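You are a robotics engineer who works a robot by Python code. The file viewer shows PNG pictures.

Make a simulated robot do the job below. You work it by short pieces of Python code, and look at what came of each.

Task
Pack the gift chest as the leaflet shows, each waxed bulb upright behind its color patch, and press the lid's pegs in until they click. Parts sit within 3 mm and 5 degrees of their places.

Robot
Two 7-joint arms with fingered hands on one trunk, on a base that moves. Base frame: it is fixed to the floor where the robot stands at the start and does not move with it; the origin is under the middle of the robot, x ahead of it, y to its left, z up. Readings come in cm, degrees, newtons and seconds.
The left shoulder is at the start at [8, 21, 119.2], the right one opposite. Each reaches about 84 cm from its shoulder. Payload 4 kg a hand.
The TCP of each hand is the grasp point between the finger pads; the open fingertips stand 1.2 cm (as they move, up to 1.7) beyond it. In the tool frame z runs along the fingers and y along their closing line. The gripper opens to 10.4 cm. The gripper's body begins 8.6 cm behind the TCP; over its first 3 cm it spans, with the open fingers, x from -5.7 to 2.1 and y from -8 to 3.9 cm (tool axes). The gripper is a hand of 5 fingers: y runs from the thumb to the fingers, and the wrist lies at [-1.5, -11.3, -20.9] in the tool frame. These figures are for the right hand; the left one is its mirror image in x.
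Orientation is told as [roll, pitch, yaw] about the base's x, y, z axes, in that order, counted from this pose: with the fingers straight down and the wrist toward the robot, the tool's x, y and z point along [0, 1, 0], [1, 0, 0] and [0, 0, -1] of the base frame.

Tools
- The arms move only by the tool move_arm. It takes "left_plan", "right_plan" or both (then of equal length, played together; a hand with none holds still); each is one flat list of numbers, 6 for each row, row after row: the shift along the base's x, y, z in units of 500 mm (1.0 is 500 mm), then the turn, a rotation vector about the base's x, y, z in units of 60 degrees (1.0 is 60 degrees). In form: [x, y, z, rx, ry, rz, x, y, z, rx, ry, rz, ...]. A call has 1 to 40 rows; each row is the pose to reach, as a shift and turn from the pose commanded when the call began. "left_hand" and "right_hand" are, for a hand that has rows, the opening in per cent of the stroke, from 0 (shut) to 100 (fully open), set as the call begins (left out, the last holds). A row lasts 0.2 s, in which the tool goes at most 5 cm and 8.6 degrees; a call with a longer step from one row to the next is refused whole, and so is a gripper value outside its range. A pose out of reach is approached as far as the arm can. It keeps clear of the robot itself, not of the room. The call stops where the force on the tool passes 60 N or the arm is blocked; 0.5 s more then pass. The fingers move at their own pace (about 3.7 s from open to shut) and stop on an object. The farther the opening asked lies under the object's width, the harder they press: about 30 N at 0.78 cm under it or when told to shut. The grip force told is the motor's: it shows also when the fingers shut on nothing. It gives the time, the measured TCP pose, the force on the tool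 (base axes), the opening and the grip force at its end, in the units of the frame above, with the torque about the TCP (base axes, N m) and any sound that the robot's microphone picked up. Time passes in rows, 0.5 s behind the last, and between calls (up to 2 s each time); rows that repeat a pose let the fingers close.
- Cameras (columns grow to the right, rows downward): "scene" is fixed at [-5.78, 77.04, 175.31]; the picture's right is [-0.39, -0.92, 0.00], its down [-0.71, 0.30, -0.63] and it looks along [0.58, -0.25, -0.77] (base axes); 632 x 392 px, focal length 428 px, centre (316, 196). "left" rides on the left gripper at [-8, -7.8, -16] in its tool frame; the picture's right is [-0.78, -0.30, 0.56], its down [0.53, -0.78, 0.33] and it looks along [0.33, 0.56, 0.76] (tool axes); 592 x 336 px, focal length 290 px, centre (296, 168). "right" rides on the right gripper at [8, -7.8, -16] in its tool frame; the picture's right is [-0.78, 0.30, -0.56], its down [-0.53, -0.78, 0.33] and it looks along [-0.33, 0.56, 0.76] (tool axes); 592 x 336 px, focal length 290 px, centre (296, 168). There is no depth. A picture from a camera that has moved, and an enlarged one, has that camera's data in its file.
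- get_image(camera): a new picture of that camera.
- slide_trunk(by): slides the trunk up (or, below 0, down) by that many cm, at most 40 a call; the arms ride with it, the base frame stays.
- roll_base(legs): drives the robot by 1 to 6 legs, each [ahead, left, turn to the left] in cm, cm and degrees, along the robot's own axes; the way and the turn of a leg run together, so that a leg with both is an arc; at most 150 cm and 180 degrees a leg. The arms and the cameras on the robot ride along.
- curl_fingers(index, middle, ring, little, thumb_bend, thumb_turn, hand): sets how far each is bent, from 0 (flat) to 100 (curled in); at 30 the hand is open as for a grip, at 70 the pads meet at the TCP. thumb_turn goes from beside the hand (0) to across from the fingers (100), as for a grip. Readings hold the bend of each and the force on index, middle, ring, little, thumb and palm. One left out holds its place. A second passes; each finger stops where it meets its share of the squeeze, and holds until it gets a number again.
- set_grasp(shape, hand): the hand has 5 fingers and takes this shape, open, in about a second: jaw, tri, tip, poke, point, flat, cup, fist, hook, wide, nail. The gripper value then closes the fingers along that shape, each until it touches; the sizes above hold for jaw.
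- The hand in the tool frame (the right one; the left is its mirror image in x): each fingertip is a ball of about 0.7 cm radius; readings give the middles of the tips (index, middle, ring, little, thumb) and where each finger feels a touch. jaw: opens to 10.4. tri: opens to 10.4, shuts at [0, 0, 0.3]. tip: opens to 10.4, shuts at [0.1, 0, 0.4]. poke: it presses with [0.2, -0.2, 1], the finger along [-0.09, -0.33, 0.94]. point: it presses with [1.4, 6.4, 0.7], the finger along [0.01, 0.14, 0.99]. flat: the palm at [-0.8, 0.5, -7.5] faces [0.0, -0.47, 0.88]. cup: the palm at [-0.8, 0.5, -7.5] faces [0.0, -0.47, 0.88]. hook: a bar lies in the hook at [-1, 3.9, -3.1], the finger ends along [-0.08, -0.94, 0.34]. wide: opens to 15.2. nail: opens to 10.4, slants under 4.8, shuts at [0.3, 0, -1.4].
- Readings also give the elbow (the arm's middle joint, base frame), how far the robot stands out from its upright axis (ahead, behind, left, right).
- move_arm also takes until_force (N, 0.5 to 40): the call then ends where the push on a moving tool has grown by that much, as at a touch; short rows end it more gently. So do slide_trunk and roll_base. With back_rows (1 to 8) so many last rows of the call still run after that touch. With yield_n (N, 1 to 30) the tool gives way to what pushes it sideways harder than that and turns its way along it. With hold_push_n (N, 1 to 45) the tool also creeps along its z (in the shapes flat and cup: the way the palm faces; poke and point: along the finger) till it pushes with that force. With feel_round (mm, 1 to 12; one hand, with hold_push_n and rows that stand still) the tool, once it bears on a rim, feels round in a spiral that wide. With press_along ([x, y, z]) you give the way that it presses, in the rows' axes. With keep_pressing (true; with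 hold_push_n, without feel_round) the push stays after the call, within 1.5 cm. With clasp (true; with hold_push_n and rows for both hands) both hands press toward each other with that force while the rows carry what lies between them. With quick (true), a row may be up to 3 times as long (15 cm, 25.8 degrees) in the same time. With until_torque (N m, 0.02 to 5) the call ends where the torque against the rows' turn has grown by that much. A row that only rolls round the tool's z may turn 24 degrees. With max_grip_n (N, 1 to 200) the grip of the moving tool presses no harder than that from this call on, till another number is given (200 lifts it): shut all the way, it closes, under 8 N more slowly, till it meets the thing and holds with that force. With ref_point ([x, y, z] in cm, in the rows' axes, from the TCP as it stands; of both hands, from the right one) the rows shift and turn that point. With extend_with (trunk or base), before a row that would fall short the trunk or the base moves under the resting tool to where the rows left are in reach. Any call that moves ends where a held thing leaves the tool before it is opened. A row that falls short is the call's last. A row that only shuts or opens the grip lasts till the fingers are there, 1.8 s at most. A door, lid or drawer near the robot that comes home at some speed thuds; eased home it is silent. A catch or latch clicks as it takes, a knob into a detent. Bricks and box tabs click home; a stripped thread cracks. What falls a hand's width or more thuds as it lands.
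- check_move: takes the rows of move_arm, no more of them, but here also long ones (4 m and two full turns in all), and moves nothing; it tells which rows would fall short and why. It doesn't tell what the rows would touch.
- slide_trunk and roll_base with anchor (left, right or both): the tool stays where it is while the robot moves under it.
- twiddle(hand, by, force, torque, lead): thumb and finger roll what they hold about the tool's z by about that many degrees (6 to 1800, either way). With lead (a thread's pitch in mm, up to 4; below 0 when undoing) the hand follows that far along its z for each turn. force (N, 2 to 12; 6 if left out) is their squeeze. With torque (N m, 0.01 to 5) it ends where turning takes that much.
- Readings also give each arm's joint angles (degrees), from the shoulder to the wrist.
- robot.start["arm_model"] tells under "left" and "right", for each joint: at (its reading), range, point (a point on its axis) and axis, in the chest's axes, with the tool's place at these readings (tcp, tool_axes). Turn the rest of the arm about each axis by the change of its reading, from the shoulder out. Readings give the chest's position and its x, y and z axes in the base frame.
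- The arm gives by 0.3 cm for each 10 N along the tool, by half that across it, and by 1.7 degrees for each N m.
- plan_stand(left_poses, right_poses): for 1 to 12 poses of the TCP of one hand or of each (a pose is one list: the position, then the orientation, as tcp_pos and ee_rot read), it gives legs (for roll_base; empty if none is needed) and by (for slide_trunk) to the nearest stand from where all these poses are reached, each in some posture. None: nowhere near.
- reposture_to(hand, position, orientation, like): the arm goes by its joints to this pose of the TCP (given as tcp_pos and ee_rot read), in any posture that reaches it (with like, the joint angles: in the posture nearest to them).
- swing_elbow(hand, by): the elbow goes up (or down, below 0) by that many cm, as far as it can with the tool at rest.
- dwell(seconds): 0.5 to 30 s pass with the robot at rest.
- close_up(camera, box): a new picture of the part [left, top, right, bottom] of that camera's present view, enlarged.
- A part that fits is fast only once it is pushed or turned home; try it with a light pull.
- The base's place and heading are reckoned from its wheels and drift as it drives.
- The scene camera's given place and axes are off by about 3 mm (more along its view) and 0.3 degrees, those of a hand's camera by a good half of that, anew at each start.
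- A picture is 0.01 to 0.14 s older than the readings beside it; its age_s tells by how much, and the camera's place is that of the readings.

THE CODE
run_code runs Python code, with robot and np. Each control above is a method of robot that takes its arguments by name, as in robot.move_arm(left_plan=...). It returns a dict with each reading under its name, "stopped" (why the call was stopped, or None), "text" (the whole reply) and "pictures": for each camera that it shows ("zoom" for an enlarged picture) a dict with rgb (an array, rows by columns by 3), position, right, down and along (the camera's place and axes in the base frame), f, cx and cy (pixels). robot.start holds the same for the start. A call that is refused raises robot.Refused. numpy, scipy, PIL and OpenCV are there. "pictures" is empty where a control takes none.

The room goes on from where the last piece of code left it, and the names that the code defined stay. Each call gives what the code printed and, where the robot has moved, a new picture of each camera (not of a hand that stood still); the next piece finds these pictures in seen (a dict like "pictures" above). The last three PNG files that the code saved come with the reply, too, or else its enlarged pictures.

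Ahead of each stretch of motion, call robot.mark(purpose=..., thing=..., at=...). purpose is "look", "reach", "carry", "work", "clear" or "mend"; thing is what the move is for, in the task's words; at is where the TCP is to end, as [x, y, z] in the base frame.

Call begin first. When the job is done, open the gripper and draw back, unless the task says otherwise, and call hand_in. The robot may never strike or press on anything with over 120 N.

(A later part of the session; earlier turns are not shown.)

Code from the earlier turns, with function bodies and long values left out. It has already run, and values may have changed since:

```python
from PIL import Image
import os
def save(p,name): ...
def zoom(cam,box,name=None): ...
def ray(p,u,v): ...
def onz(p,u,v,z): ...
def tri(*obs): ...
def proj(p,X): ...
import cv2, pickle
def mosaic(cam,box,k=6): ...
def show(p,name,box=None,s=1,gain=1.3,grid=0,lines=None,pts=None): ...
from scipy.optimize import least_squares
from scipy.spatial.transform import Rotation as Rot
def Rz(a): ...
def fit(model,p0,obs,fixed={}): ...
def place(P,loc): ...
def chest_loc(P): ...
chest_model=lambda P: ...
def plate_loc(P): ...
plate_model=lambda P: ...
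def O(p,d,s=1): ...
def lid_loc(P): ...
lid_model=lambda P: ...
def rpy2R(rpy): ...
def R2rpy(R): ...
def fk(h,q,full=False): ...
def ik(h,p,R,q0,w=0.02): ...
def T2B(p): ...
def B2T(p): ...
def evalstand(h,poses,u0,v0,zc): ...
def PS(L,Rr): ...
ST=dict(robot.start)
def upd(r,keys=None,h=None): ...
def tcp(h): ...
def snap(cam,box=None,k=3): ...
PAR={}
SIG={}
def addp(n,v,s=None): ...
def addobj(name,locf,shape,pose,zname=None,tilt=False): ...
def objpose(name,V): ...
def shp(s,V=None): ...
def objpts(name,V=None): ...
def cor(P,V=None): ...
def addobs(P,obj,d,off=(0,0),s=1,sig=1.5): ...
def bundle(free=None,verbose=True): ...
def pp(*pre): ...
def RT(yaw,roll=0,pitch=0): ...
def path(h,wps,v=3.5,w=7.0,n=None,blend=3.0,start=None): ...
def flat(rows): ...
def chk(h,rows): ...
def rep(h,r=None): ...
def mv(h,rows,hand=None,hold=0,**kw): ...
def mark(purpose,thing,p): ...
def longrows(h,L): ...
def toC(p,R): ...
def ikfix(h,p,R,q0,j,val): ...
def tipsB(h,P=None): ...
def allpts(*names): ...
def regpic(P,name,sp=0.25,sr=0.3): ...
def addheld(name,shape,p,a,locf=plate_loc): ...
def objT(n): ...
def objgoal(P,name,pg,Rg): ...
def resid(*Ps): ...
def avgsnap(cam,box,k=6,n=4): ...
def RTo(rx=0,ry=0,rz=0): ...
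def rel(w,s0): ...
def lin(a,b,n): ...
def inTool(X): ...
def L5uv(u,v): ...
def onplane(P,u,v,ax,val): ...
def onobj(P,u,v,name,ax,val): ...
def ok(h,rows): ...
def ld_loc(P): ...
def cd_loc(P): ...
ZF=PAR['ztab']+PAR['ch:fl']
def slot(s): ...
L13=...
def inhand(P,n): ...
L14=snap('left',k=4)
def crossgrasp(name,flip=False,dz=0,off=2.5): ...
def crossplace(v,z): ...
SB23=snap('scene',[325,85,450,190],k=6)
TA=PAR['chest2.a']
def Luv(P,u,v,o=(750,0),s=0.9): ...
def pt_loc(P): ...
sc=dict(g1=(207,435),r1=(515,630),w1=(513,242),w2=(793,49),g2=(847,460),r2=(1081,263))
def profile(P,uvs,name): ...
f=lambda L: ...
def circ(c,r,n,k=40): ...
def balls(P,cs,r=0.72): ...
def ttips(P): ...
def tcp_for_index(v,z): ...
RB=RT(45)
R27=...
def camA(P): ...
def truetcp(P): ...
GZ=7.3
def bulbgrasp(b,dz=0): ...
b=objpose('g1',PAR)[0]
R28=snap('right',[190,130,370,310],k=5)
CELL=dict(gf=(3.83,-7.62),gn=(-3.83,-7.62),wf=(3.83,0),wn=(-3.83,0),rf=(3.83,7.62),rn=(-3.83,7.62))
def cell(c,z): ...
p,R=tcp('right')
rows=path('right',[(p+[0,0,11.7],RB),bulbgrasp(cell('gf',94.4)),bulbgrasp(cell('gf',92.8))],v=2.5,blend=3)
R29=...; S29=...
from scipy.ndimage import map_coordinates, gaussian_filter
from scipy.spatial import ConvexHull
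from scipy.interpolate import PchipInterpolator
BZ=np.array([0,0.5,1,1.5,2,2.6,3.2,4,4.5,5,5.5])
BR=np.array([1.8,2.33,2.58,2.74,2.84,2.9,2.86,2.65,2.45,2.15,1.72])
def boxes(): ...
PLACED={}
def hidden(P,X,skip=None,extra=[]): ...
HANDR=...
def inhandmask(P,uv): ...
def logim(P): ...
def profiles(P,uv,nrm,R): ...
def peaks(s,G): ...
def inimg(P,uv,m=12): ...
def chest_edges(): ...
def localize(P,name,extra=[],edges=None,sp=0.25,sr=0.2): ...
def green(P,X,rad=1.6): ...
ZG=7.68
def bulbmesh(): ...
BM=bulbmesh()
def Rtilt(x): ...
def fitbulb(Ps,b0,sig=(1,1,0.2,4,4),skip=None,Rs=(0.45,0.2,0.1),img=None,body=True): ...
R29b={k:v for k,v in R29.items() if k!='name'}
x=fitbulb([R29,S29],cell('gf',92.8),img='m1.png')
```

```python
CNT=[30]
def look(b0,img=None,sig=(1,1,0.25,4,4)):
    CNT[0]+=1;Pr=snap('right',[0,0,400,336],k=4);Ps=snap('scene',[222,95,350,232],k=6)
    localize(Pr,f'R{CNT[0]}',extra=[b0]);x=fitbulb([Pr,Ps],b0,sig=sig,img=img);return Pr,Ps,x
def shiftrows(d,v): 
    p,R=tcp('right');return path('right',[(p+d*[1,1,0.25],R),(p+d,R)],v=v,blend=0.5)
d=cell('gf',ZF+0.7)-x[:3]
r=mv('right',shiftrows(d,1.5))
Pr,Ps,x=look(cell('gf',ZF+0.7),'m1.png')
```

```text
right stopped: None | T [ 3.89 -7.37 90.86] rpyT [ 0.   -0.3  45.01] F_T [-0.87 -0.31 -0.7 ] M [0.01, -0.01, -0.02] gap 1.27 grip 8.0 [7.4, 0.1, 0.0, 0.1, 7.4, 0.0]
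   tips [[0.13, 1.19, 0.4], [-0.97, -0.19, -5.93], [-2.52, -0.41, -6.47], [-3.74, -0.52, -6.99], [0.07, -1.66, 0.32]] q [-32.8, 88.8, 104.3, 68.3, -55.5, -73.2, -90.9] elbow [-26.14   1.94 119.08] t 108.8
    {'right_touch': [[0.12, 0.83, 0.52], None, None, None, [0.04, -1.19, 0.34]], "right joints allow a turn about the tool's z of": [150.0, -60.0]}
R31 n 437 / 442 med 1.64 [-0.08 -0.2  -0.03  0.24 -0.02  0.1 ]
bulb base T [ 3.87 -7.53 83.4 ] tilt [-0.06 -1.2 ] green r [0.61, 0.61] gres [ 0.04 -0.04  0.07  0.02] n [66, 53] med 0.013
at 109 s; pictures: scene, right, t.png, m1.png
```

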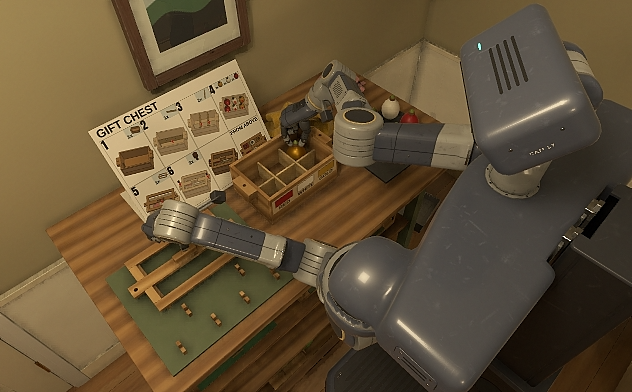

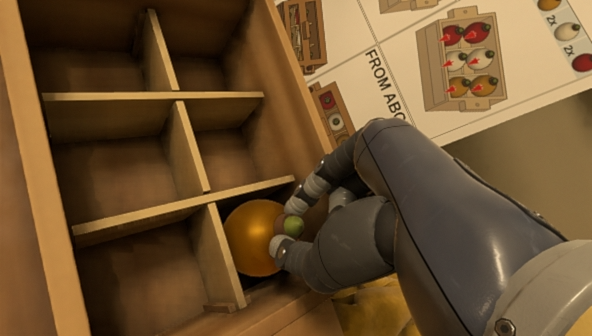

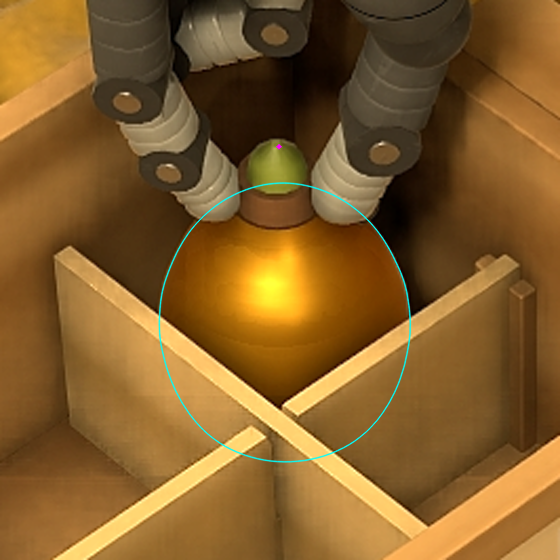

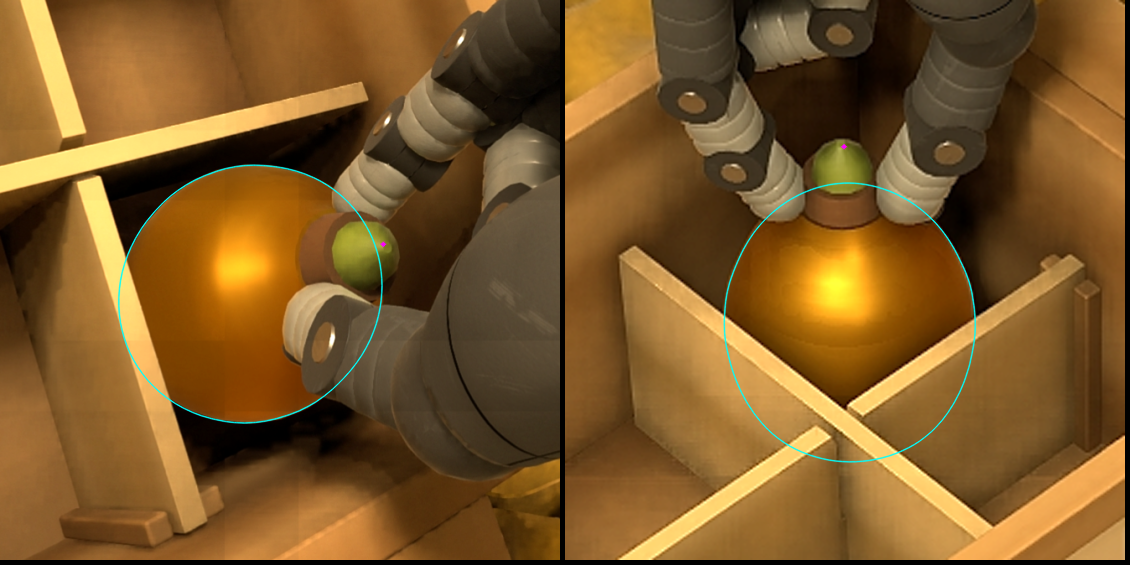

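```python
def show(p,name,box=None,s=1,gain=1.3,grid=0,lines=None,pts=None,_old=show):
    import io
    if name=='/tmp/t.png':
        _old(p,'/tmp/t.bmp',box,s,gain,grid,lines,pts);cv2.imwrite('/tmp/t_.bmp',cv2.imread('/tmp/t.bmp'));os.replace('/tmp/t_.bmp','/tmp/t.png')
    else: _old(p,name,box,s,gain,grid,lines,pts)
def setdown(c,x,thing):
    d=cell(c,ZF)-x[:3]
    rows=np.array([[*(d*[1,1,0.4]),0,0,0],[*(d*[1,1,0.75]),0,0,0],[*d,0,0,0],[*(d+[0,0,-0.12]),0,0,0],[*(d+[0,0,-0.22]),0,0,0]])
    r=mv('right',rows,until_force=2.5)
    p,R=tcp('right');mark('clear',thing,p+[0,0,4.5])
    r=mv('right',np.vstack([np.zeros((1,6)),path('right',[(p+[0,0,4.5],R)],v=2)]),hand=31)
    Pr,Ps,x=look(cell(c,ZF),'m1.png',sig=(1,1,0.05,0.5,0.5));PLACED[c]=x[:3];print('OFF',B2T(x[:3])[:2]-CELL[c])
    return Pr,Ps,x
Pr,Ps,x=setdown('gf',x,'gold bulb')
```

```text
right stopped: stopped in row 5 (right hand): the force on the tool changed by as much as was asked; the commanded pose now lies on the row's line, as far along as the tool got | T [ 3.84 -7.49 90.24] rpyT [ 0.   -0.3  45.01] F_T [0.16 0.69 1.4 ] M [0.03, 0.01, -0.01] gap 1.27 grip 8.0 [7.5, 0.0, 0.0, 0.0, 7.8, 0.1]
   tips [[0.13, 1.19, 0.4], [-0.97, -0.19, -5.93], [-2.52, -0.41, -6.47], [-3.74, -0.52, -6.99], [0.07, -1.66, 0.32]] q [-32.4, 89.0, 105.8, 68.3, -56.1, -72.3, -91.9] elbow [-26.02   1.96 119.15] t 110.3
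    {'right_touch': [[0.14, 0.81, 0.47], None, None, None, [-0.02, -1.09, 0.39]], "right joints allow a turn about the tool's z of": [150.0, -60.0], 'stopped in row 5 (right hand)': "the force on the tool changed by as much as was asked; the commanded pose now lies on the row's line, as far along as the tool got"}
right stopped: None | T [ 3.86 -7.44 94.85] rpyT [ 0.   -0.3  45.01] F_T [-0.47 -0.67 -0.1 ] M [0.01, -0.01, 0.01] gap 3.09 grip 0.2 [0.0, 0.1, 0.1, 0.0, 0.0, 0.0]
   tips [[-0.02, 2.4, 0.4], [-0.91, -0.39, -4.85], [-2.46, -0.71, -5.53], [-3.59, -0.79, -6.25], [0.01, -2.49, 0.28]] q [-33.4, 93.0, 101.7, 69.9, -58.8, -76.4, -88.8] elbow [-26.18   2.14 121.3 ] t 112.5
    {"right joints allow a turn about the tool's z of": [150.0, -60.0]}
R32 n 519 / 527 med 1.3 [-0.06 -0.32 -0.11  0.3   0.11  0.12]
bulb base T [ 3.73 -7.67 82.89] tilt [-0.5 -1.1] green r [0.62, 0.61] gres [ 0.06 -0.02  0.07 -0.01] n [89, 47] med 0.017
OFF [-0.1  -0.05]
at 112 s; pictures: scene, right, m1.png
```

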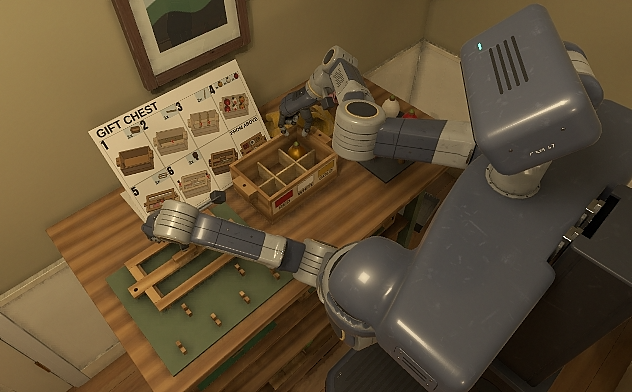

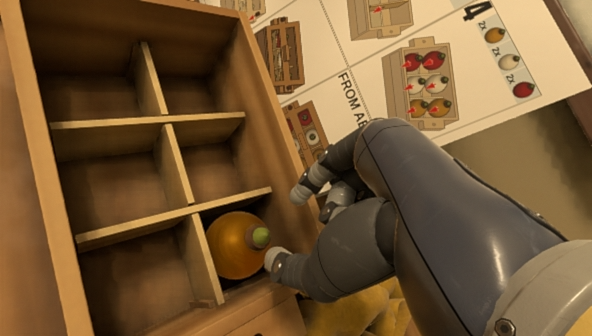

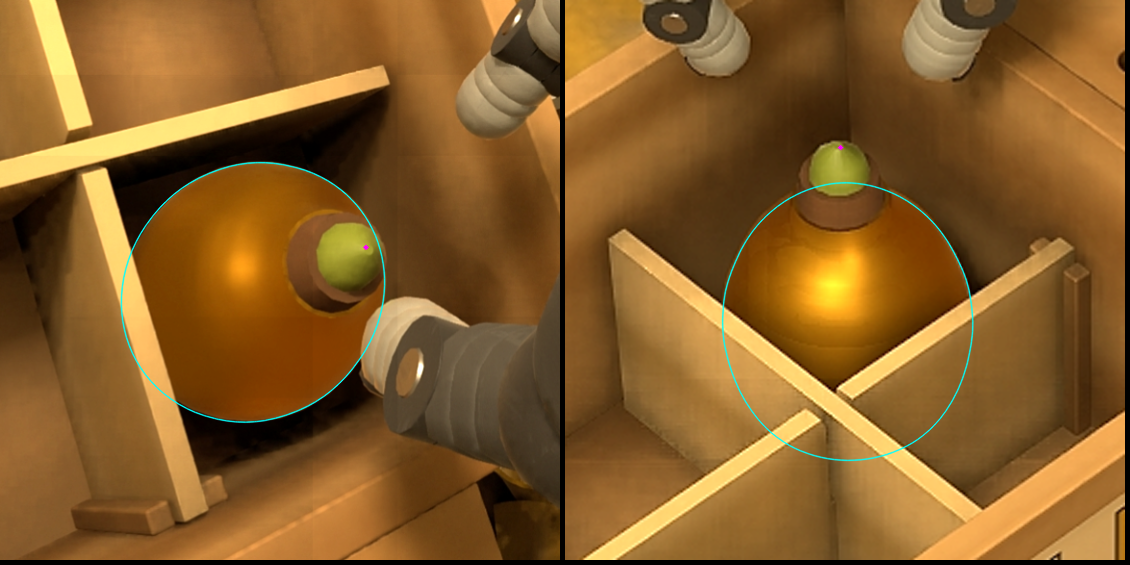

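```python
for P,ks in ((R27,['g1','r1']),(SB23,list(sc)),(L14,['g1','r1']),(L13,['g1'])):
    for k in ks:
        b=objpose(k,PAR)[0];g=green(P,b+[0,0,7.7])
        if g is None: continue
        zs=np.linspace(7,8.3,131);e=np.linalg.norm(proj(cor(P),b+np.outer(zs,[0,0,1]))-g[0],axis=1);print(P.get('name','scene'),k,zs[e.argmin()].round(2),e.min().round(1),end=' | ')
print()
for ZG in (7.68,7.6,7.52):
    print(ZG);fitbulb([R27,SB23],objpose('g1',PAR)[0],sig=(1,1,0.2,3,3));fitbulb([Pr,Ps],cell('gf',ZF),sig=(1,1,0.2,3,3),skip='gf')
```

```text
R27 g1 7.54 0.8 | R27 r1 7.39 0.1 | scene g1 7.64 0.8 | scene r1 7.7 0.2 | scene w1 7.72 0.4 | scene w2 7.69 0.3 | scene g2 7.73 1.0 | scene r2 7.62 0.8 | L14 g1 7.58 1.2 | L14 r1 7.6 3.3 | L13 g1 7.57 2.6 | 
7.68
bulb base T [ -1.36 -26.09  82.96] tilt [-1.45 -1.97] green r [0.63, 0.61] gres [ 0.01 -0.04  0.09  0.  ] n [105, 138] med 0.025
bulb base T [ 3.75 -7.68 82.93] tilt [-0.79 -1.75] green r [0.62, 0.61] gres [ 0.02 -0.03  0.09  0.  ] n [88, 48] med 0.011
7.6
bulb base T [ -1.38 -26.07  82.97] tilt [-1.21 -1.46] green r [0.63, 0.61] gres [ 0.02 -0.02  0.06  0.02] n [105, 138] med 0.027
bulb base T [ 3.71 -7.67 82.94] tilt [-0.59 -1.04] green r [0.62, 0.61] gres [ 0.04 -0.02  0.07  0.02] n [89, 47] med 0.013
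7.52
bulb base T [ -1.4  -26.07  82.97] tilt [-1.15 -1.01] green r [0.63, 0.61] gres [ 0.01 -0.01  0.03  0.06] n [105, 137] med 0.03
bulb base T [ 3.68 -7.67 82.94] tilt [-0.48 -0.42] green r [0.62, 0.61] gres [ 0.05 -0.01  0.04  0.04] n [90, 47] med 0.012
at 112 s; pictures: none, as the robot has not moved
```

```python
ZGC=dict(right=7.52,scene=7.68,left=7.58)
BM=bulbmesh()+[0,0,0.08]
def fitbulb(Ps,b0,sig=(1,1,0.2,4,4),skip=None,Rs=(0.45,0.2,0.1),img=None,body=True):
    x0=np.array([*b0,0,0.]);x=x0.copy();gs=[green(P,b0+[0,0,7.6]) for P in Ps];sig=np.array(sig)
    gs=[g if g is not None and 0.55<g[1]<0.7 else None for g in gs]
    for it,Rc in enumerate((None,)+(Rs if body else ())):
        C=[]
        for P,g_ in (zip(Ps,gs) if Rc else []):
            if g_ is None: continue
            Q=cor(P);W=x[:3]+BM@Rtilt(x).T;uv=proj(Q,W);h=ConvexHull(uv).vertices;u=uv[h]
            t=np.roll(u,-2,0)-np.roll(u,2,0);t/=np.linalg.norm(t,axis=1)[:,None];nrm=np.stack([t[:,1],-t[:,0]],1)
            k=Q['f']/((x[:3]+[0,0,3]-Q['position'])@Q['along'])
            Wo=W[h]+0.25*(np.outer(nrm[:,0],Q['right'])+np.outer(nrm[:,1],Q['down']))
            m=(BM[h,2]<4.9)&(BM[h,2]>0.3)&~hidden(P,W[h],skip)&~hidden(P,Wo,skip)&~inhandmask(P,u)&inimg(P,u)
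            if m.sum()<4: continue
            s,G=profiles(P,u[m],nrm[m],max(3,int(Rc*k)));o,g=peaks(s,G);kk=g>0.02
            C.append((Q,BM[h][m][kk],(u[m]+nrm[m]*o[:,None])[kk],nrm[m][kk],k))
        def res(x):
            R=Rtilt(x);out=[(x-x0)/(sig if Rc else np.minimum(sig,[9,9,9,0.3,0.3]))]
            for P,g in zip(Ps,gs):
                if g is not None:
                    Q=cor(P);X=x[:3]+R@[0,0,ZGC[P['cam']]];out.append((proj(Q,X)-g[0])*((X-Q['position'])@Q['along'])/Q['f']/0.03)
            for Q,Lc,tg,nrm,k in C: out.append(((proj(Q,x[:3]+Lc@R.T)-tg)*nrm).sum(1)/k/0.15)
            return np.concatenate(out)
        r=least_squares(res,x,loss='soft_l1',f_scale=0.5);x=r.x
    ng=sum(g is not None for g in gs)
    print('bulb base T',B2T(x[:3]),'tilt',x[3:],'green r',[None if g is None else round(float(g[1]),2) for g in gs],'gres',r.fun[5:5+2*ng]*0.03,'n',[len(c[1]) for c in C],'med',(np.median(np.abs(r.fun[5+2*ng:]))*0.15).round(3) if C else None)
    if img:
        tiles=[]
        for P in Ps:
            Q=cor(P);W=x[:3]+BM@Rtilt(x).T;h=ConvexHull(proj(Q,W)).vertices;c=proj(Q,x[:3]+[0,0,4]);k=Q['f']/((x[:3]+[0,0,3]-Q['position'])@Q['along']);hw=int(6.5*k)
            show(Q,'/tmp/t.bmp',box=[c[0]-hw,c[1]-hw,c[0]+hw,c[1]+hw],s=280/hw,gain=1.7,lines=list(zip(W[h],np.roll(W[h],1,0))),pts=[x[:3]+Rtilt(x)@[0,0,8.34]])
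            t=np.array(Image.open('/tmp/t.bmp'));T_=np.zeros((565,565,3),np.uint8);T_[:min(565,t.shape[0]),:min(565,t.shape[1])]=t[:565,:565];tiles.append(T_)
        Image.fromarray(np.hstack(tiles)).save(img)
    return x
fitbulb([R27,SB23],objpose('g1',PAR)[0],sig=(1,1,0.2,3,3));fitbulb([Pr,Ps],cell('gf',ZF),sig=(1,1,0.2,3,3),skip='gf');fitbulb([Ps],cell('gf',ZF),sig=(1,1,0.01,.1,.1),skip='gf',body=False)
def reach(k,thing):
    p,R=tcp('right');b=objpose(k,PAR)[0];g=bulbgrasp(b,3)
    mid=(p+g[0])/2;mid[2]=96.5;q=g[0].copy();q[2]=96
    rows=path('right',[(mid,RB),(q,RB),g],v=3.5,blend=3)
    assert ok('right',np.vstack([rows,rows[-1]+[0,0,-3,0,0,0]]))
    mark('reach',thing,bulbgrasp(b)[0]);mv('right',rows,hand=36)
    P=snap('right',[150,130,370,330],k=4)
    x=fitbulb([P],b,sig=(1,1,0.03,0.2,0.2),img='m1.png');print('seen - model',x[:3]-b)
    return P,x
Pg,xg=reach('g2','gold bulb')
```

```text
bulb base T [ -1.41 -26.08  82.88] tilt [-1.24 -0.69] green r [0.63, 0.61] gres [-0.01 -0.01  0.01 -0.01] n [105, 134] med 0.03
bulb base T [ 3.69 -7.68 82.84] tilt [-0.67 -0.36] green r [0.62, 0.61] gres [ 0.01 -0.01  0.02  0.  ] n [90, 43] med 0.015
bulb base T [ 3.7  -7.61 82.78] tilt [-0. -0.] green r [0.61] gres [-0. -0.] n [] med None
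right stopped: None | T [-10.63 -34.4   93.15] rpyT [ 0.1   0.   45.11] F_T [ 0.72  0.47 -0.1 ] M [-0.02, -0.01, -0.01] gap 3.44 grip 0.0 [0.1, 0.1, 0.0, 0.0, 0.1, 0.0]
   tips [[0.02, 2.46, 0.41], [-0.91, -0.39, -4.85], [-2.46, -0.71, -5.53], [-3.59, -0.79, -6.25], [0.0, -2.66, 0.36]] q [-0.1, 90.1, 100.4, 81.6, -61.9, -102.1, -126.1] elbow [-20.36 -14.02 119.85] t 115.4
    {"right joints allow a turn about the tool's z of": [100.0, -70.0]}
bulb base T [-10.56 -34.59  82.88] tilt [-0.07 -0.05] green r [0.62] gres [0.08 0.02] n [111] med 0.023
seen - model [ 0.23 -0.13 -0.02]
at 115 s; pictures: scene, right, m1.png
```

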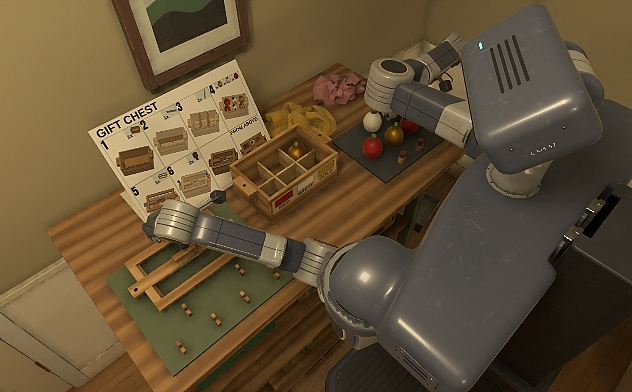

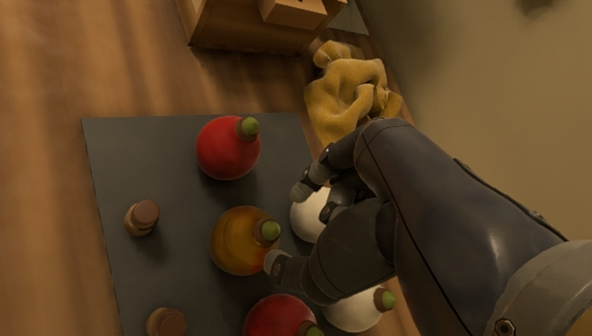

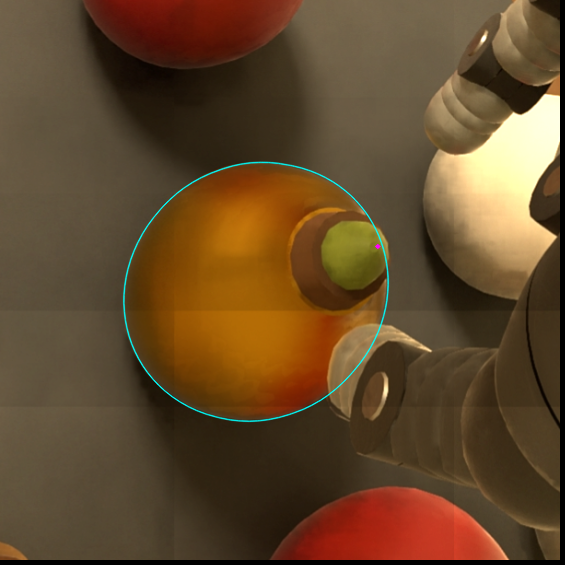

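```python
def pick_carry(P,k,c,thing):
    x=fitbulb([P],objpose(k,PAR)[0],sig=(1,1,0.01,0.1,0.1),body=False)
    assert np.linalg.norm(x[:3]-objpose(k,PAR)[0])<0.6
    mv('right',path('right',[bulbgrasp(x[:3])],v=1.5,start=truetcp(P)))
    r=mv('right',np.zeros((1,6)),hand=0,max_grip_n=8)
    t=np.array(ST['right_fingertips']);assert 2.5<t[0,1]-t[4,1]<3.4 and abs(t[0,0]-t[4,0])<0.5
    p,R=tcp('right')
    rows=path('right',[(p+[0,0,11.7],RB),bulbgrasp(cell(c,94.6)),bulbgrasp(cell(c,92.6))],v=3,blend=3)
    assert ok('right',np.vstack([rows,rows[-1]+[0,0,-10,0,0,0]]))
    mark('carry',thing,bulbgrasp(cell(c,ZF))[0]);r=mv('right',rows);assert r['stopped'] is None
    Pr,Ps,x=look(cell(c,92.6),'m2.png')
    d=cell(c,ZF+0.7)-(x[:3]+Rtilt(x)@[0,0,2]-[0,0,2]);assert np.abs(x[3:]).max()<4 and np.linalg.norm(d[:2])<0.8
    r=mv('right',shiftrows(d,1.8))
    Pr,Ps,x=look(cell(c,ZF+0.7),'m1.png')
    x[:3]=x[:3]+Rtilt(x)@[0,0,2]-[0,0,2]
    return x
x=pick_carry(Pg,'g2','gn','gold bulb')
```

```text
bulb base T [-10.66 -34.53  82.9 ] tilt [0. 0.] green r [0.62] gres [-0. -0.] n [] med None
right stopped: None | T [-10.76 -34.35  90.16] rpyT [ 0.1   0.   45.11] F_T [-0.3   0.33  0.1 ] M [0.0, -0.01, 0.02] gap 3.44 grip 0.0 [0.0, 0.0, 0.0, 0.0, 0.1, 0.0]
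   tips [[0.02, 2.46, 0.41], [-0.91, -0.39, -4.85], [-2.46, -0.71, -5.53], [-3.59, -0.79, -6.25], [0.0, -2.66, 0.36]] q [0.2, 86.4, 102.4, 80.6, -59.0, -99.8, -127.3] elbow [-20.12 -14.22 117.75] t 116.7
    {"right joints allow a turn about the tool's z of": [100.0, -70.0]}
right stopped: None | T [-10.67 -34.28  90.23] rpyT [ 0.1   0.   45.11] F_T [-0.89 -0.09  0.1 ] M [0.01, -0.03, -0.02] gap 1.11 grip 7.9 [8.1, 0.1, 0.0, 0.1, 8.1, 0.0]
   tips [[0.07, 1.17, 0.51], [-0.81, -0.34, -5.23], [-2.56, -0.7, -6.0], [-3.62, -0.82, -6.63], [0.01, -1.76, 0.31]] q [0.1, 86.5, 102.4, 80.6, -59.0, -99.9, -127.2] elbow [-20.12 -14.22 117.75] t 118.2
    {'left_mean force': [0.08, 0.0, -0.05], 'right_mean force': [0.03, -0.16, 0.39], 'right_touch': [[0.07, 0.82, 0.51], None, None, None, [-0.17, -1.2, 0.48]], "right joints allow a turn about the tool's z of": [100.0, -70.0]}
right stopped: None | T [-3.8  -7.49 99.77] rpyT [-0.    0.1  45.11] F_T [ 0.78  0.34 -0.8 ] M [0.0, 0.0, 0.02] gap 1.01 grip 7.5 [8.1, 0.0, 0.1, 0.0, 8.3, 0.1]
   tips [[0.07, 1.17, 0.51], [-0.82, -0.19, -5.81], [-2.56, -0.55, -6.47], [-3.69, -0.51, -7.02], [0.01, -1.76, 0.31]] q [-44.3, 100.4, 96.8, 91.1, -63.1, -84.9, -94.7] elbow [-30.51   6.25 124.63] t 122.4
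    {'right_touch': [[0.04, 0.8, 0.49], None, None, None, [0.0, -1.07, 0.43]], "right joints allow a turn about the tool's z of": [20.0, -110.0]}
R33 n 553 / 555 med 0.83 [-0.08 -0.12  0.18  0.04  0.13  0.13]
bulb base T [-4.01 -7.74 92.38] tilt [-0.97 -0.47] green r [0.66, 0.61] gres [-0.09  0.01 -0.02 -0.02] n [92, 134] med 0.013
right stopped: None | T [-3.58 -7.45 90.81] rpyT [-0.    0.1  45.11] F_T [0.59 0.42 0.4 ] M [-0.03, 0.03, 0.04] gap 1.01 grip 8.0 [8.1, 0.0, 0.0, 0.1, 8.3, 0.0]
   tips [[0.07, 1.17, 0.51], [-0.82, -0.19, -5.81], [-2.56, -0.55, -6.47], [-3.69, -0.51, -7.02], [0.01, -1.76, 0.31]] q [-42.7, 90.1, 105.1, 88.9, -52.5, -78.7, -100.3] elbow [-29.18   5.67 119.83] t 124.3
    {'right_touch': [[0.12, 0.74, 0.53], None, None, None, [0.0, -1.12, 0.4]], "right joints allow a turn about the tool's z of": [60.0, -130.0]}
R34 n 378 / 384 med 1.04 [ 0.04 -0.07  0.18  0.12  0.22  0.11]
bulb base T [-3.76 -7.63 83.36] tilt [-0.17 -0.06] green r [0.61, 0.61] gres [-0.01  0.01 -0.01 -0.  ] n [27, 32] med 0.009
at 124 s; pictures: scene, right, m2.png, m1.png
```

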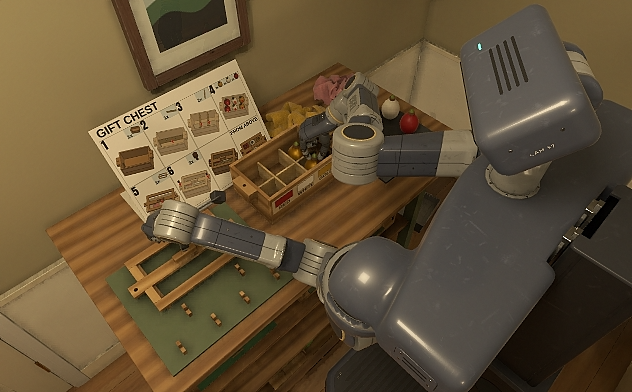

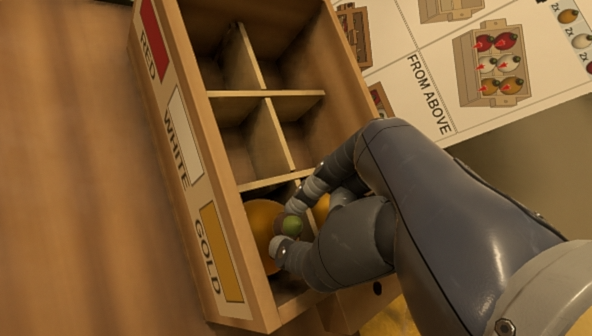

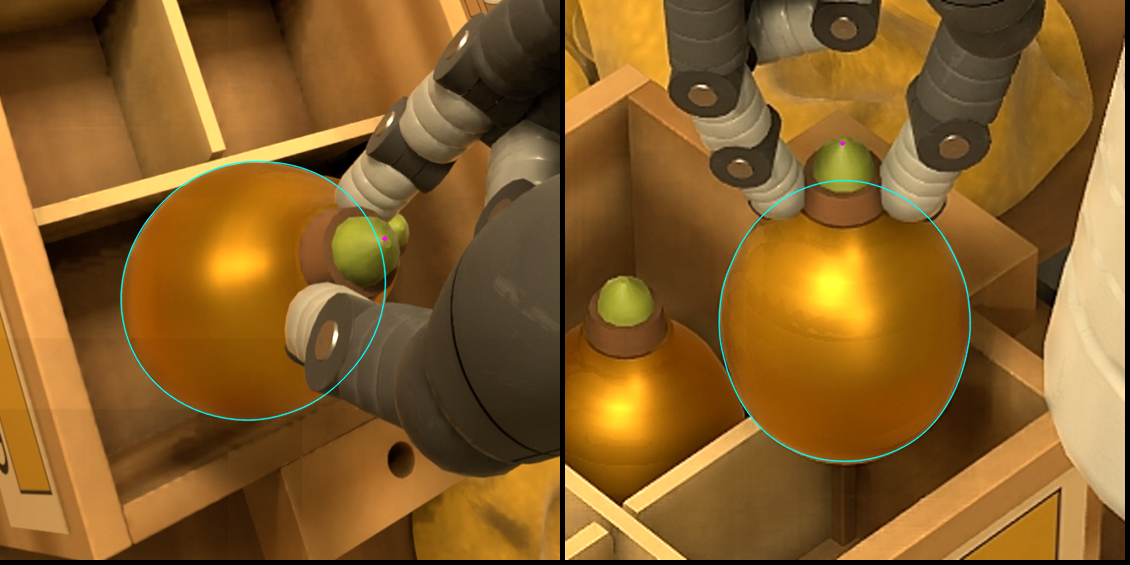

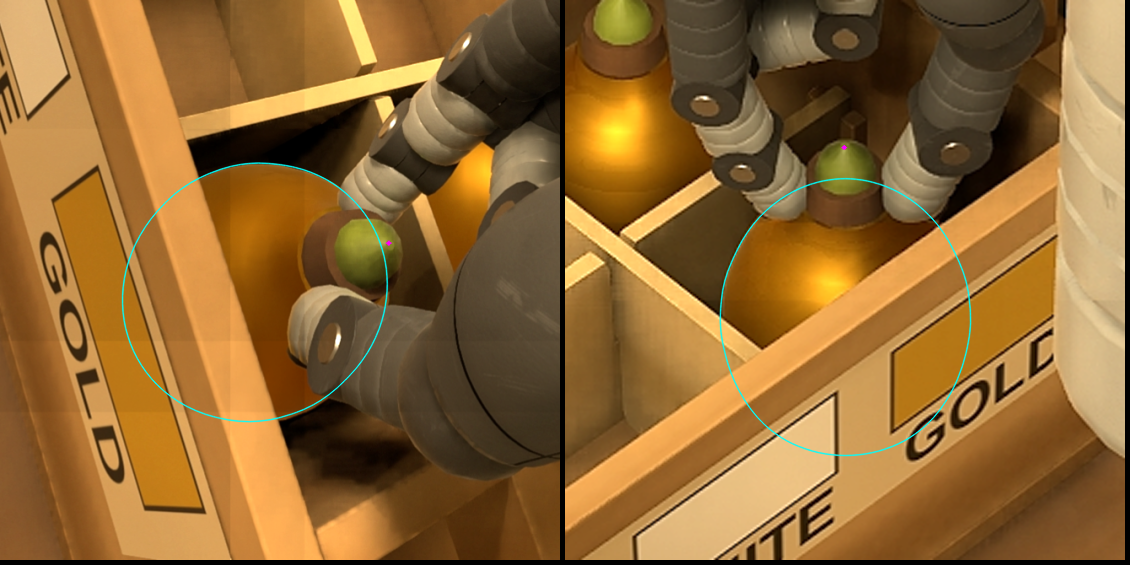

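```python
Pr,Ps,x=setdown('gn',x,'gold bulb')
if np.linalg.norm(B2T(x[:3])[:2]-CELL['gn'])<0.22:
    Pg,xg=reach('w1','white bulb')
    for c in ('wf','wn','rf','rn'):
        print(c,ok('right',longrows('right',[(-1.8,-34.6,102,45),(*CELL[c],102,45),(*CELL[c],90,45)])))
```

```text
right stopped: None | T [-3.75 -7.52 90.17] rpyT [ 0.    0.   45.11] F_T [0.04 0.09 1.1 ] M [-0.01, 0.0, -0.01] gap 1.01 grip 8.0 [8.8, 0.0, 0.0, 0.1, 8.9, 0.0]
   tips [[0.07, 1.17, 0.51], [-0.82, -0.19, -5.81], [-2.56, -0.55, -6.47], [-3.69, -0.51, -7.02], [0.01, -1.76, 0.31]] q [-42.3, 89.9, 106.3, 88.7, -52.2, -77.9, -101.2] elbow [-29.37   5.82 119.63] t 125.8
    {'right_touch': [[0.16, 0.78, 0.5], None, None, None, [-0.03, -1.23, 0.35]], "right joints allow a turn about the tool's z of": [60.0, -130.0]}
right stopped: None | T [-3.62 -7.49 94.69] rpyT [-0.    0.1  45.11] F_T [-0.35 -0.08  0.1 ] M [0.0, 0.0, 0.01] gap 3.09 grip 0.1 [0.0, 0.0, 0.0, 0.0, 0.1, 0.0]
   tips [[-0.07, 2.36, 0.44], [-0.93, -0.37, -4.72], [-2.48, -0.76, -5.6], [-3.64, -0.92, -6.22], [0.03, -2.51, 0.35]] q [-43.3, 95.4, 101.9, 90.4, -57.9, -81.1, -98.1] elbow [-29.69   5.9  122.22] t 128.1
    {"right joints allow a turn about the tool's z of": [200.0, -130.0]}
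R35 n 510 / 515 med 0.93 [-0.06 -0.13 -0.1   0.07  0.24  0.14]
bulb base T [-3.81 -7.72 82.8 ] tilt [-0.58 -0.18] green r [0.61, 0.61] gres [ 0.    0.01 -0.   -0.01] n [60, 25] med 0.019
OFF [ 0.02 -0.1 ]
right stopped: None | T [ -1.84 -34.7   93.02] rpyT [-0.1  -0.5  45.11] F_T [-0.04  0.45  0.  ] M [0.01, -0.02, 0.02] gap 3.43 grip 0.0 [0.0, 0.1, 0.0, 0.1, 0.0, 0.0]
   tips [[-0.03, 2.64, 0.33], [-0.93, -0.37, -4.72], [-2.48, -0.76, -5.6], [-3.64, -0.92, -6.22], [-0.03, -2.63, 0.3]] q [4.1, 89.5, 100.6, 60.6, -59.7, -93.9, -111.5] elbow [-20.13 -16.38 119.29] t 130.5
    {"right joints allow a turn about the tool's z of": [200.0, -50.0]}
bulb base T [ -1.75 -34.74  82.89] tilt [-0.06 -0.04] green r [0.63] gres [0.06 0.01] n [107] med 0.011
seen - model [ 0.12 -0.05 -0.01]
wf True
wn True
rf True
rn True
at 130 s; pictures: scene, right, m1.png
```

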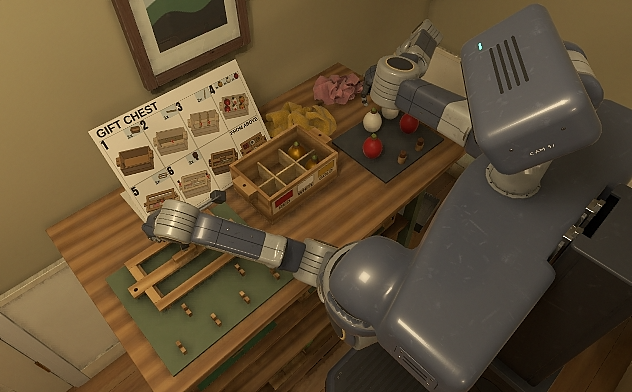

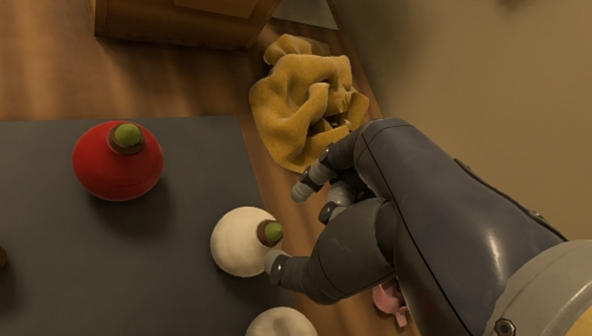

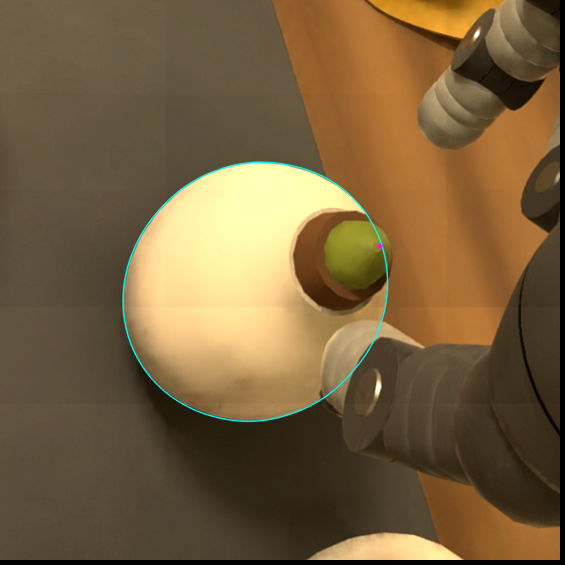

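```python
def rep(h,r=None):
    r=r or ST;p,R=tcp(h);t=np.array(ST[h+'_fingertips'])
    print(h,'stopped:',(r.get('stopped') or 'None')[:70],'| T',B2T(p),'rpyT',R2rpy(Rz(-TA)@R),'F_T',Rz(-TA)@np.array(ST[h+'_ft_force']),'grip',ST[h+'_finger_force'],ST[h+'_finger forces'],'tips',t[[0,1,4]].tolist(),'elbow',B2T(ST[h+'_elbow']).round(0))
    ex={k:v for k,v in r.items() if k not in robot.start and not any(s in k for s in ('joints allow','stopped in','_touch'))}
    if r is not ST and ex: print('   ',ex)
x=pick_carry(Pg,'w1','wf','white bulb')
```

```text
bulb base T [ -1.82 -34.69  82.9 ] tilt [0. 0.] green r [0.63] gres [-0. -0.] n [] med None
right stopped: None | T [ -1.59 -34.44  90.16] rpyT [ 0.    0.2  45.21] F_T [ 0.08 -0.35 -0.4 ] grip 0.0 [0.0, 0.0, 0.0, 0.0, 0.0, 0.0] tips [[-0.03, 2.64, 0.33], [-0.93, -0.37, -4.72], [-0.03, -2.63, 0.3]] elbow [-20. -16. 118.]
right stopped: None | T [ -1.77 -34.39  90.15] rpyT [ 0.    0.2  45.21] F_T [-0.19  0.61  0.3 ] grip 7.8 [8.1, 0.0, 0.0, 0.0, 8.0, 0.0] tips [[0.07, 1.22, 0.33], [-0.91, -0.34, -5.13], [-0.03, -1.68, 0.27]] elbow [-20. -16. 118.]
    {'left_mean force': [-0.13, 0.01, -0.02], 'right_mean force': [0.01, 0.19, 0.29]}
right stopped: None | T [  3.94   0.05 100.  ] rpyT [-0.2  -0.2  44.91] F_T [ 0.14 -1.02 -0.9 ] grip 7.8 [8.0, 0.1, 0.1, 0.1, 8.0, 0.0] tips [[0.07, 1.22, 0.33], [-0.92, -0.17, -5.89], [0.06, -1.7, 0.32]] elbow [-30.   6. 123.]
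R36 n 468 / 478 med 1.22 [-0.04 -0.03  0.01  0.    0.05  0.07]
bulb base T [ 3.79 -0.19 92.6 ] tilt [0.15 0.42] green r [0.63, 0.61] gres [-0.01 -0.01  0.   -0.03] n [94, 134] med 0.018
right stopped: None | T [ 3.98  0.06 90.89] rpyT [-0.1   0.1  45.11] F_T [-0.98  0.8  -0.8 ] grip 8.0 [8.1, 0.0, 0.0, 0.0, 8.0, 0.0] tips [[0.07, 1.22, 0.33], [-0.92, -0.17, -5.89], [0.06, -1.7, 0.32]] elbow [-29.   5. 118.]
R37 n 405 / 412 med 1.54 [-0.16 -0.04  0.13 -0.1  -0.03  0.05]
bulb base T [ 3.93 -0.24 83.61] tilt [-0.25  0.05] green r [0.63, 0.62] gres [-0.01 -0.01  0.   -0.02] n [71, 57] med 0.011
at 140 s; pictures: scene, right, m2.png, m1.png
```

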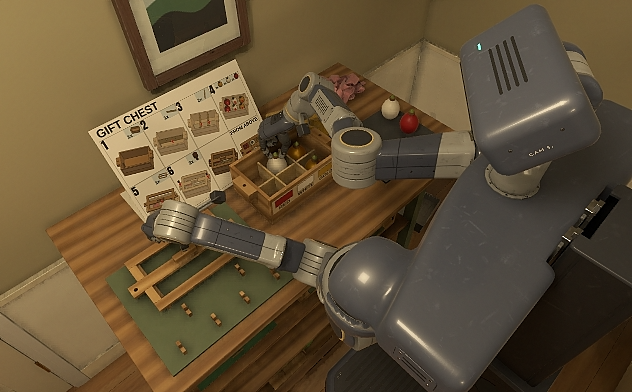

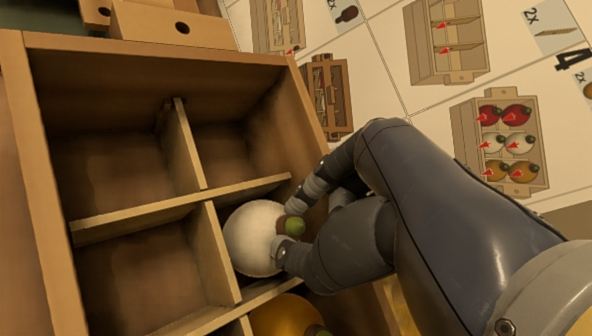

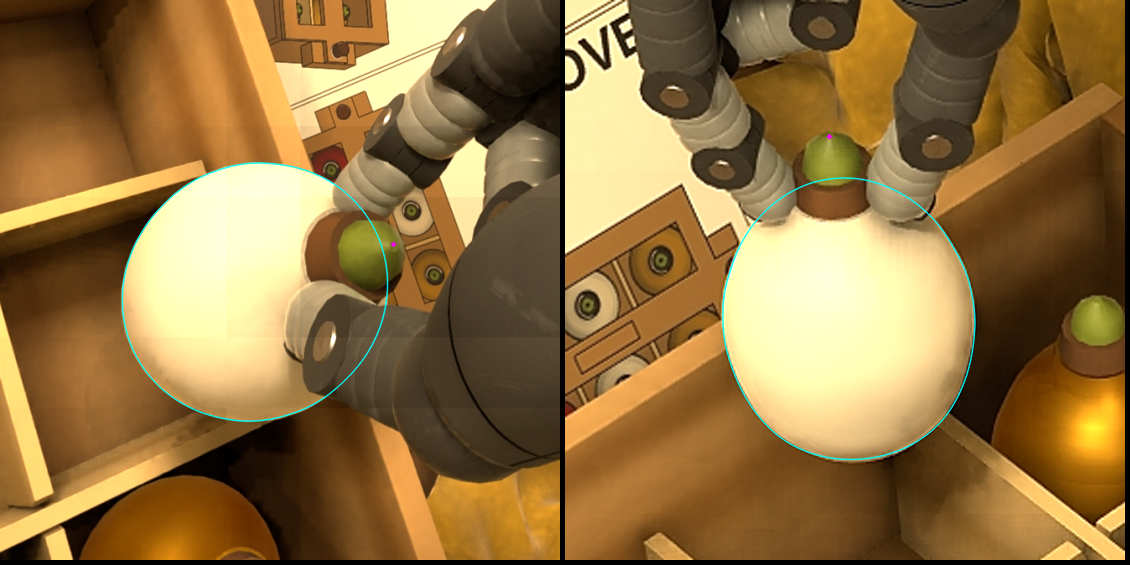

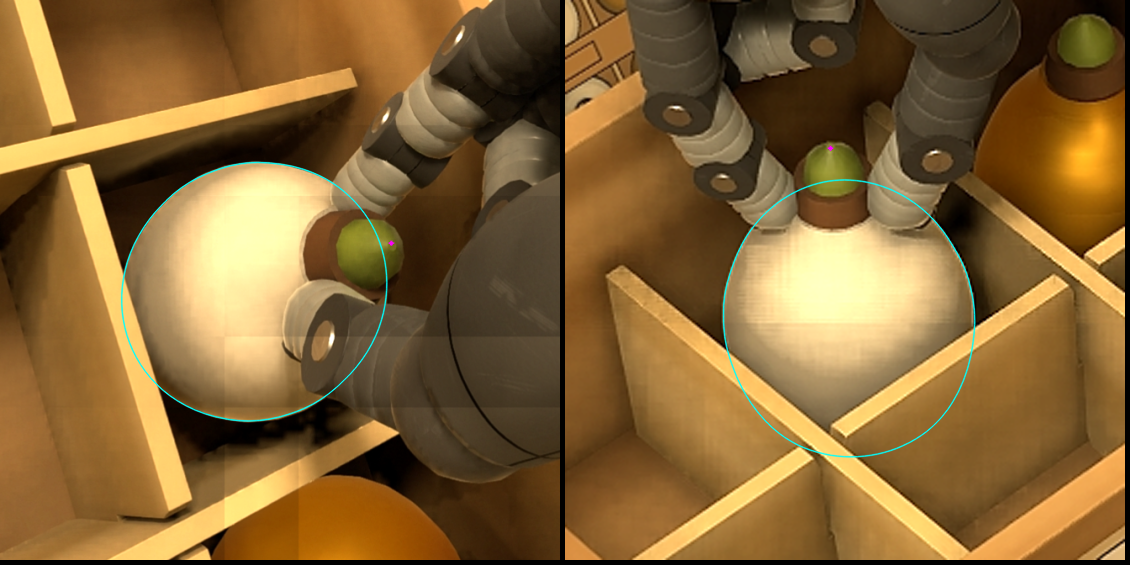

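```python
def setdown(c,x,thing):
    d=cell(c,ZF)-x[:3]
    rows=np.array([[*(d*[1,1,0.3]),0,0,0],[*(d*[1,1,0.65]),0,0,0],[*d,0,0,0],[*(d+[0,0,-0.1]),0,0,0],[*(d+[0,0,-0.18]),0,0,0]])
    r=mv('right',rows,until_force=2.5)
    Pr,Ps,x=look(cell(c,ZF),'m1.png');e=B2T(x[:3]+Rtilt(x)@[0,0,2])[:2]-CELL[c]
    assert np.linalg.norm(e)<0.19 and x[2]<ZF+0.25,e
    return release(c,thing)
def release(c,thing):
    p,R=tcp('right');mark('clear',thing,p+[0,0,4.5])
    r=mv('right',np.vstack([np.zeros((1,6)),path('right',[(p+[0,0,4.5],R)],v=2)]),hand=31)
    Pr,Ps,x=look(cell(c,ZF),'m2.png',sig=(1,1,0.05,0.3,0.3));PLACED[c]=x[:3];e=B2T(x[:3])[:2]-CELL[c];print('OFF',e)
    assert np.linalg.norm(e)<0.22
    return Pr,Ps,x
Pr,Ps,x=setdown('wf',x,'white bulb')
Pg,xg=reach('w2','white bulb')
```

```text
right stopped: stopped in row 5 (right hand): the force on the tool changed by as muc | T [ 3.87  0.35 90.24] rpyT [-0.2  -0.1  45.01] F_T [-0.33 -0.3   0.  ] grip 8.2 [8.2, 0.0, 0.0, 0.0, 8.3, 0.0] tips [[0.07, 1.22, 0.33], [-0.92, -0.17, -5.89], [0.06, -1.7, 0.32]] elbow [-29.   5. 118.]
R38 n 389 / 397 med 1.69 [-0.07 -0.01  0.   -0.04  0.04  0.01]
bulb base T [ 3.81  0.06 82.86] tilt [-0.1   0.25] green r [0.63, 0.62] gres [-0.01 -0.01  0.   -0.02] n [62, 44] med 0.009
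right stopped: None | T [ 3.8   0.13 94.62] rpyT [-0.2  -0.1  45.11] F_T [0.05 0.41 0.2 ] grip 0.1 [0.1, 0.1, 0.0, 0.1, 0.0, 0.0] tips [[-0.01, 2.35, 0.36], [-0.88, -0.43, -4.71], [0.02, -2.46, 0.33]] elbow [-30.   6. 119.]
R39 n 442 / 451 med 1.34 [-0.03 -0.06  0.05 -0.04  0.03  0.1 ]
bulb base T [ 3.83  0.08 82.8 ] tilt [-0.22 -0.14] green r [0.64, 0.62] gres [ 0.02  0.    0.   -0.03] n [93, 46] med 0.015
OFF [0.   0.08]
right stopped: None | T [ -1.46 -43.35  93.13] rpyT [-0.1   0.   44.51] F_T [0.33 0.3  0.1 ] grip 0.1 [0.0, 0.1, 0.0, 0.0, 0.0, 0.0] tips [[-0.08, 2.53, 0.47], [-0.88, -0.43, -4.71], [0.03, -2.6, 0.27]] elbow [-21. -25. 118.]
bulb base T [ -1.71 -43.65  82.9 ] tilt [-0.03 -0.04] green r [0.64] gres [0.02 0.  ] n [108] med 0.008
seen - model [ 0.07 -0.03 -0.  ]
at 148 s; pictures: scene, right, m2.png, m1.png
```

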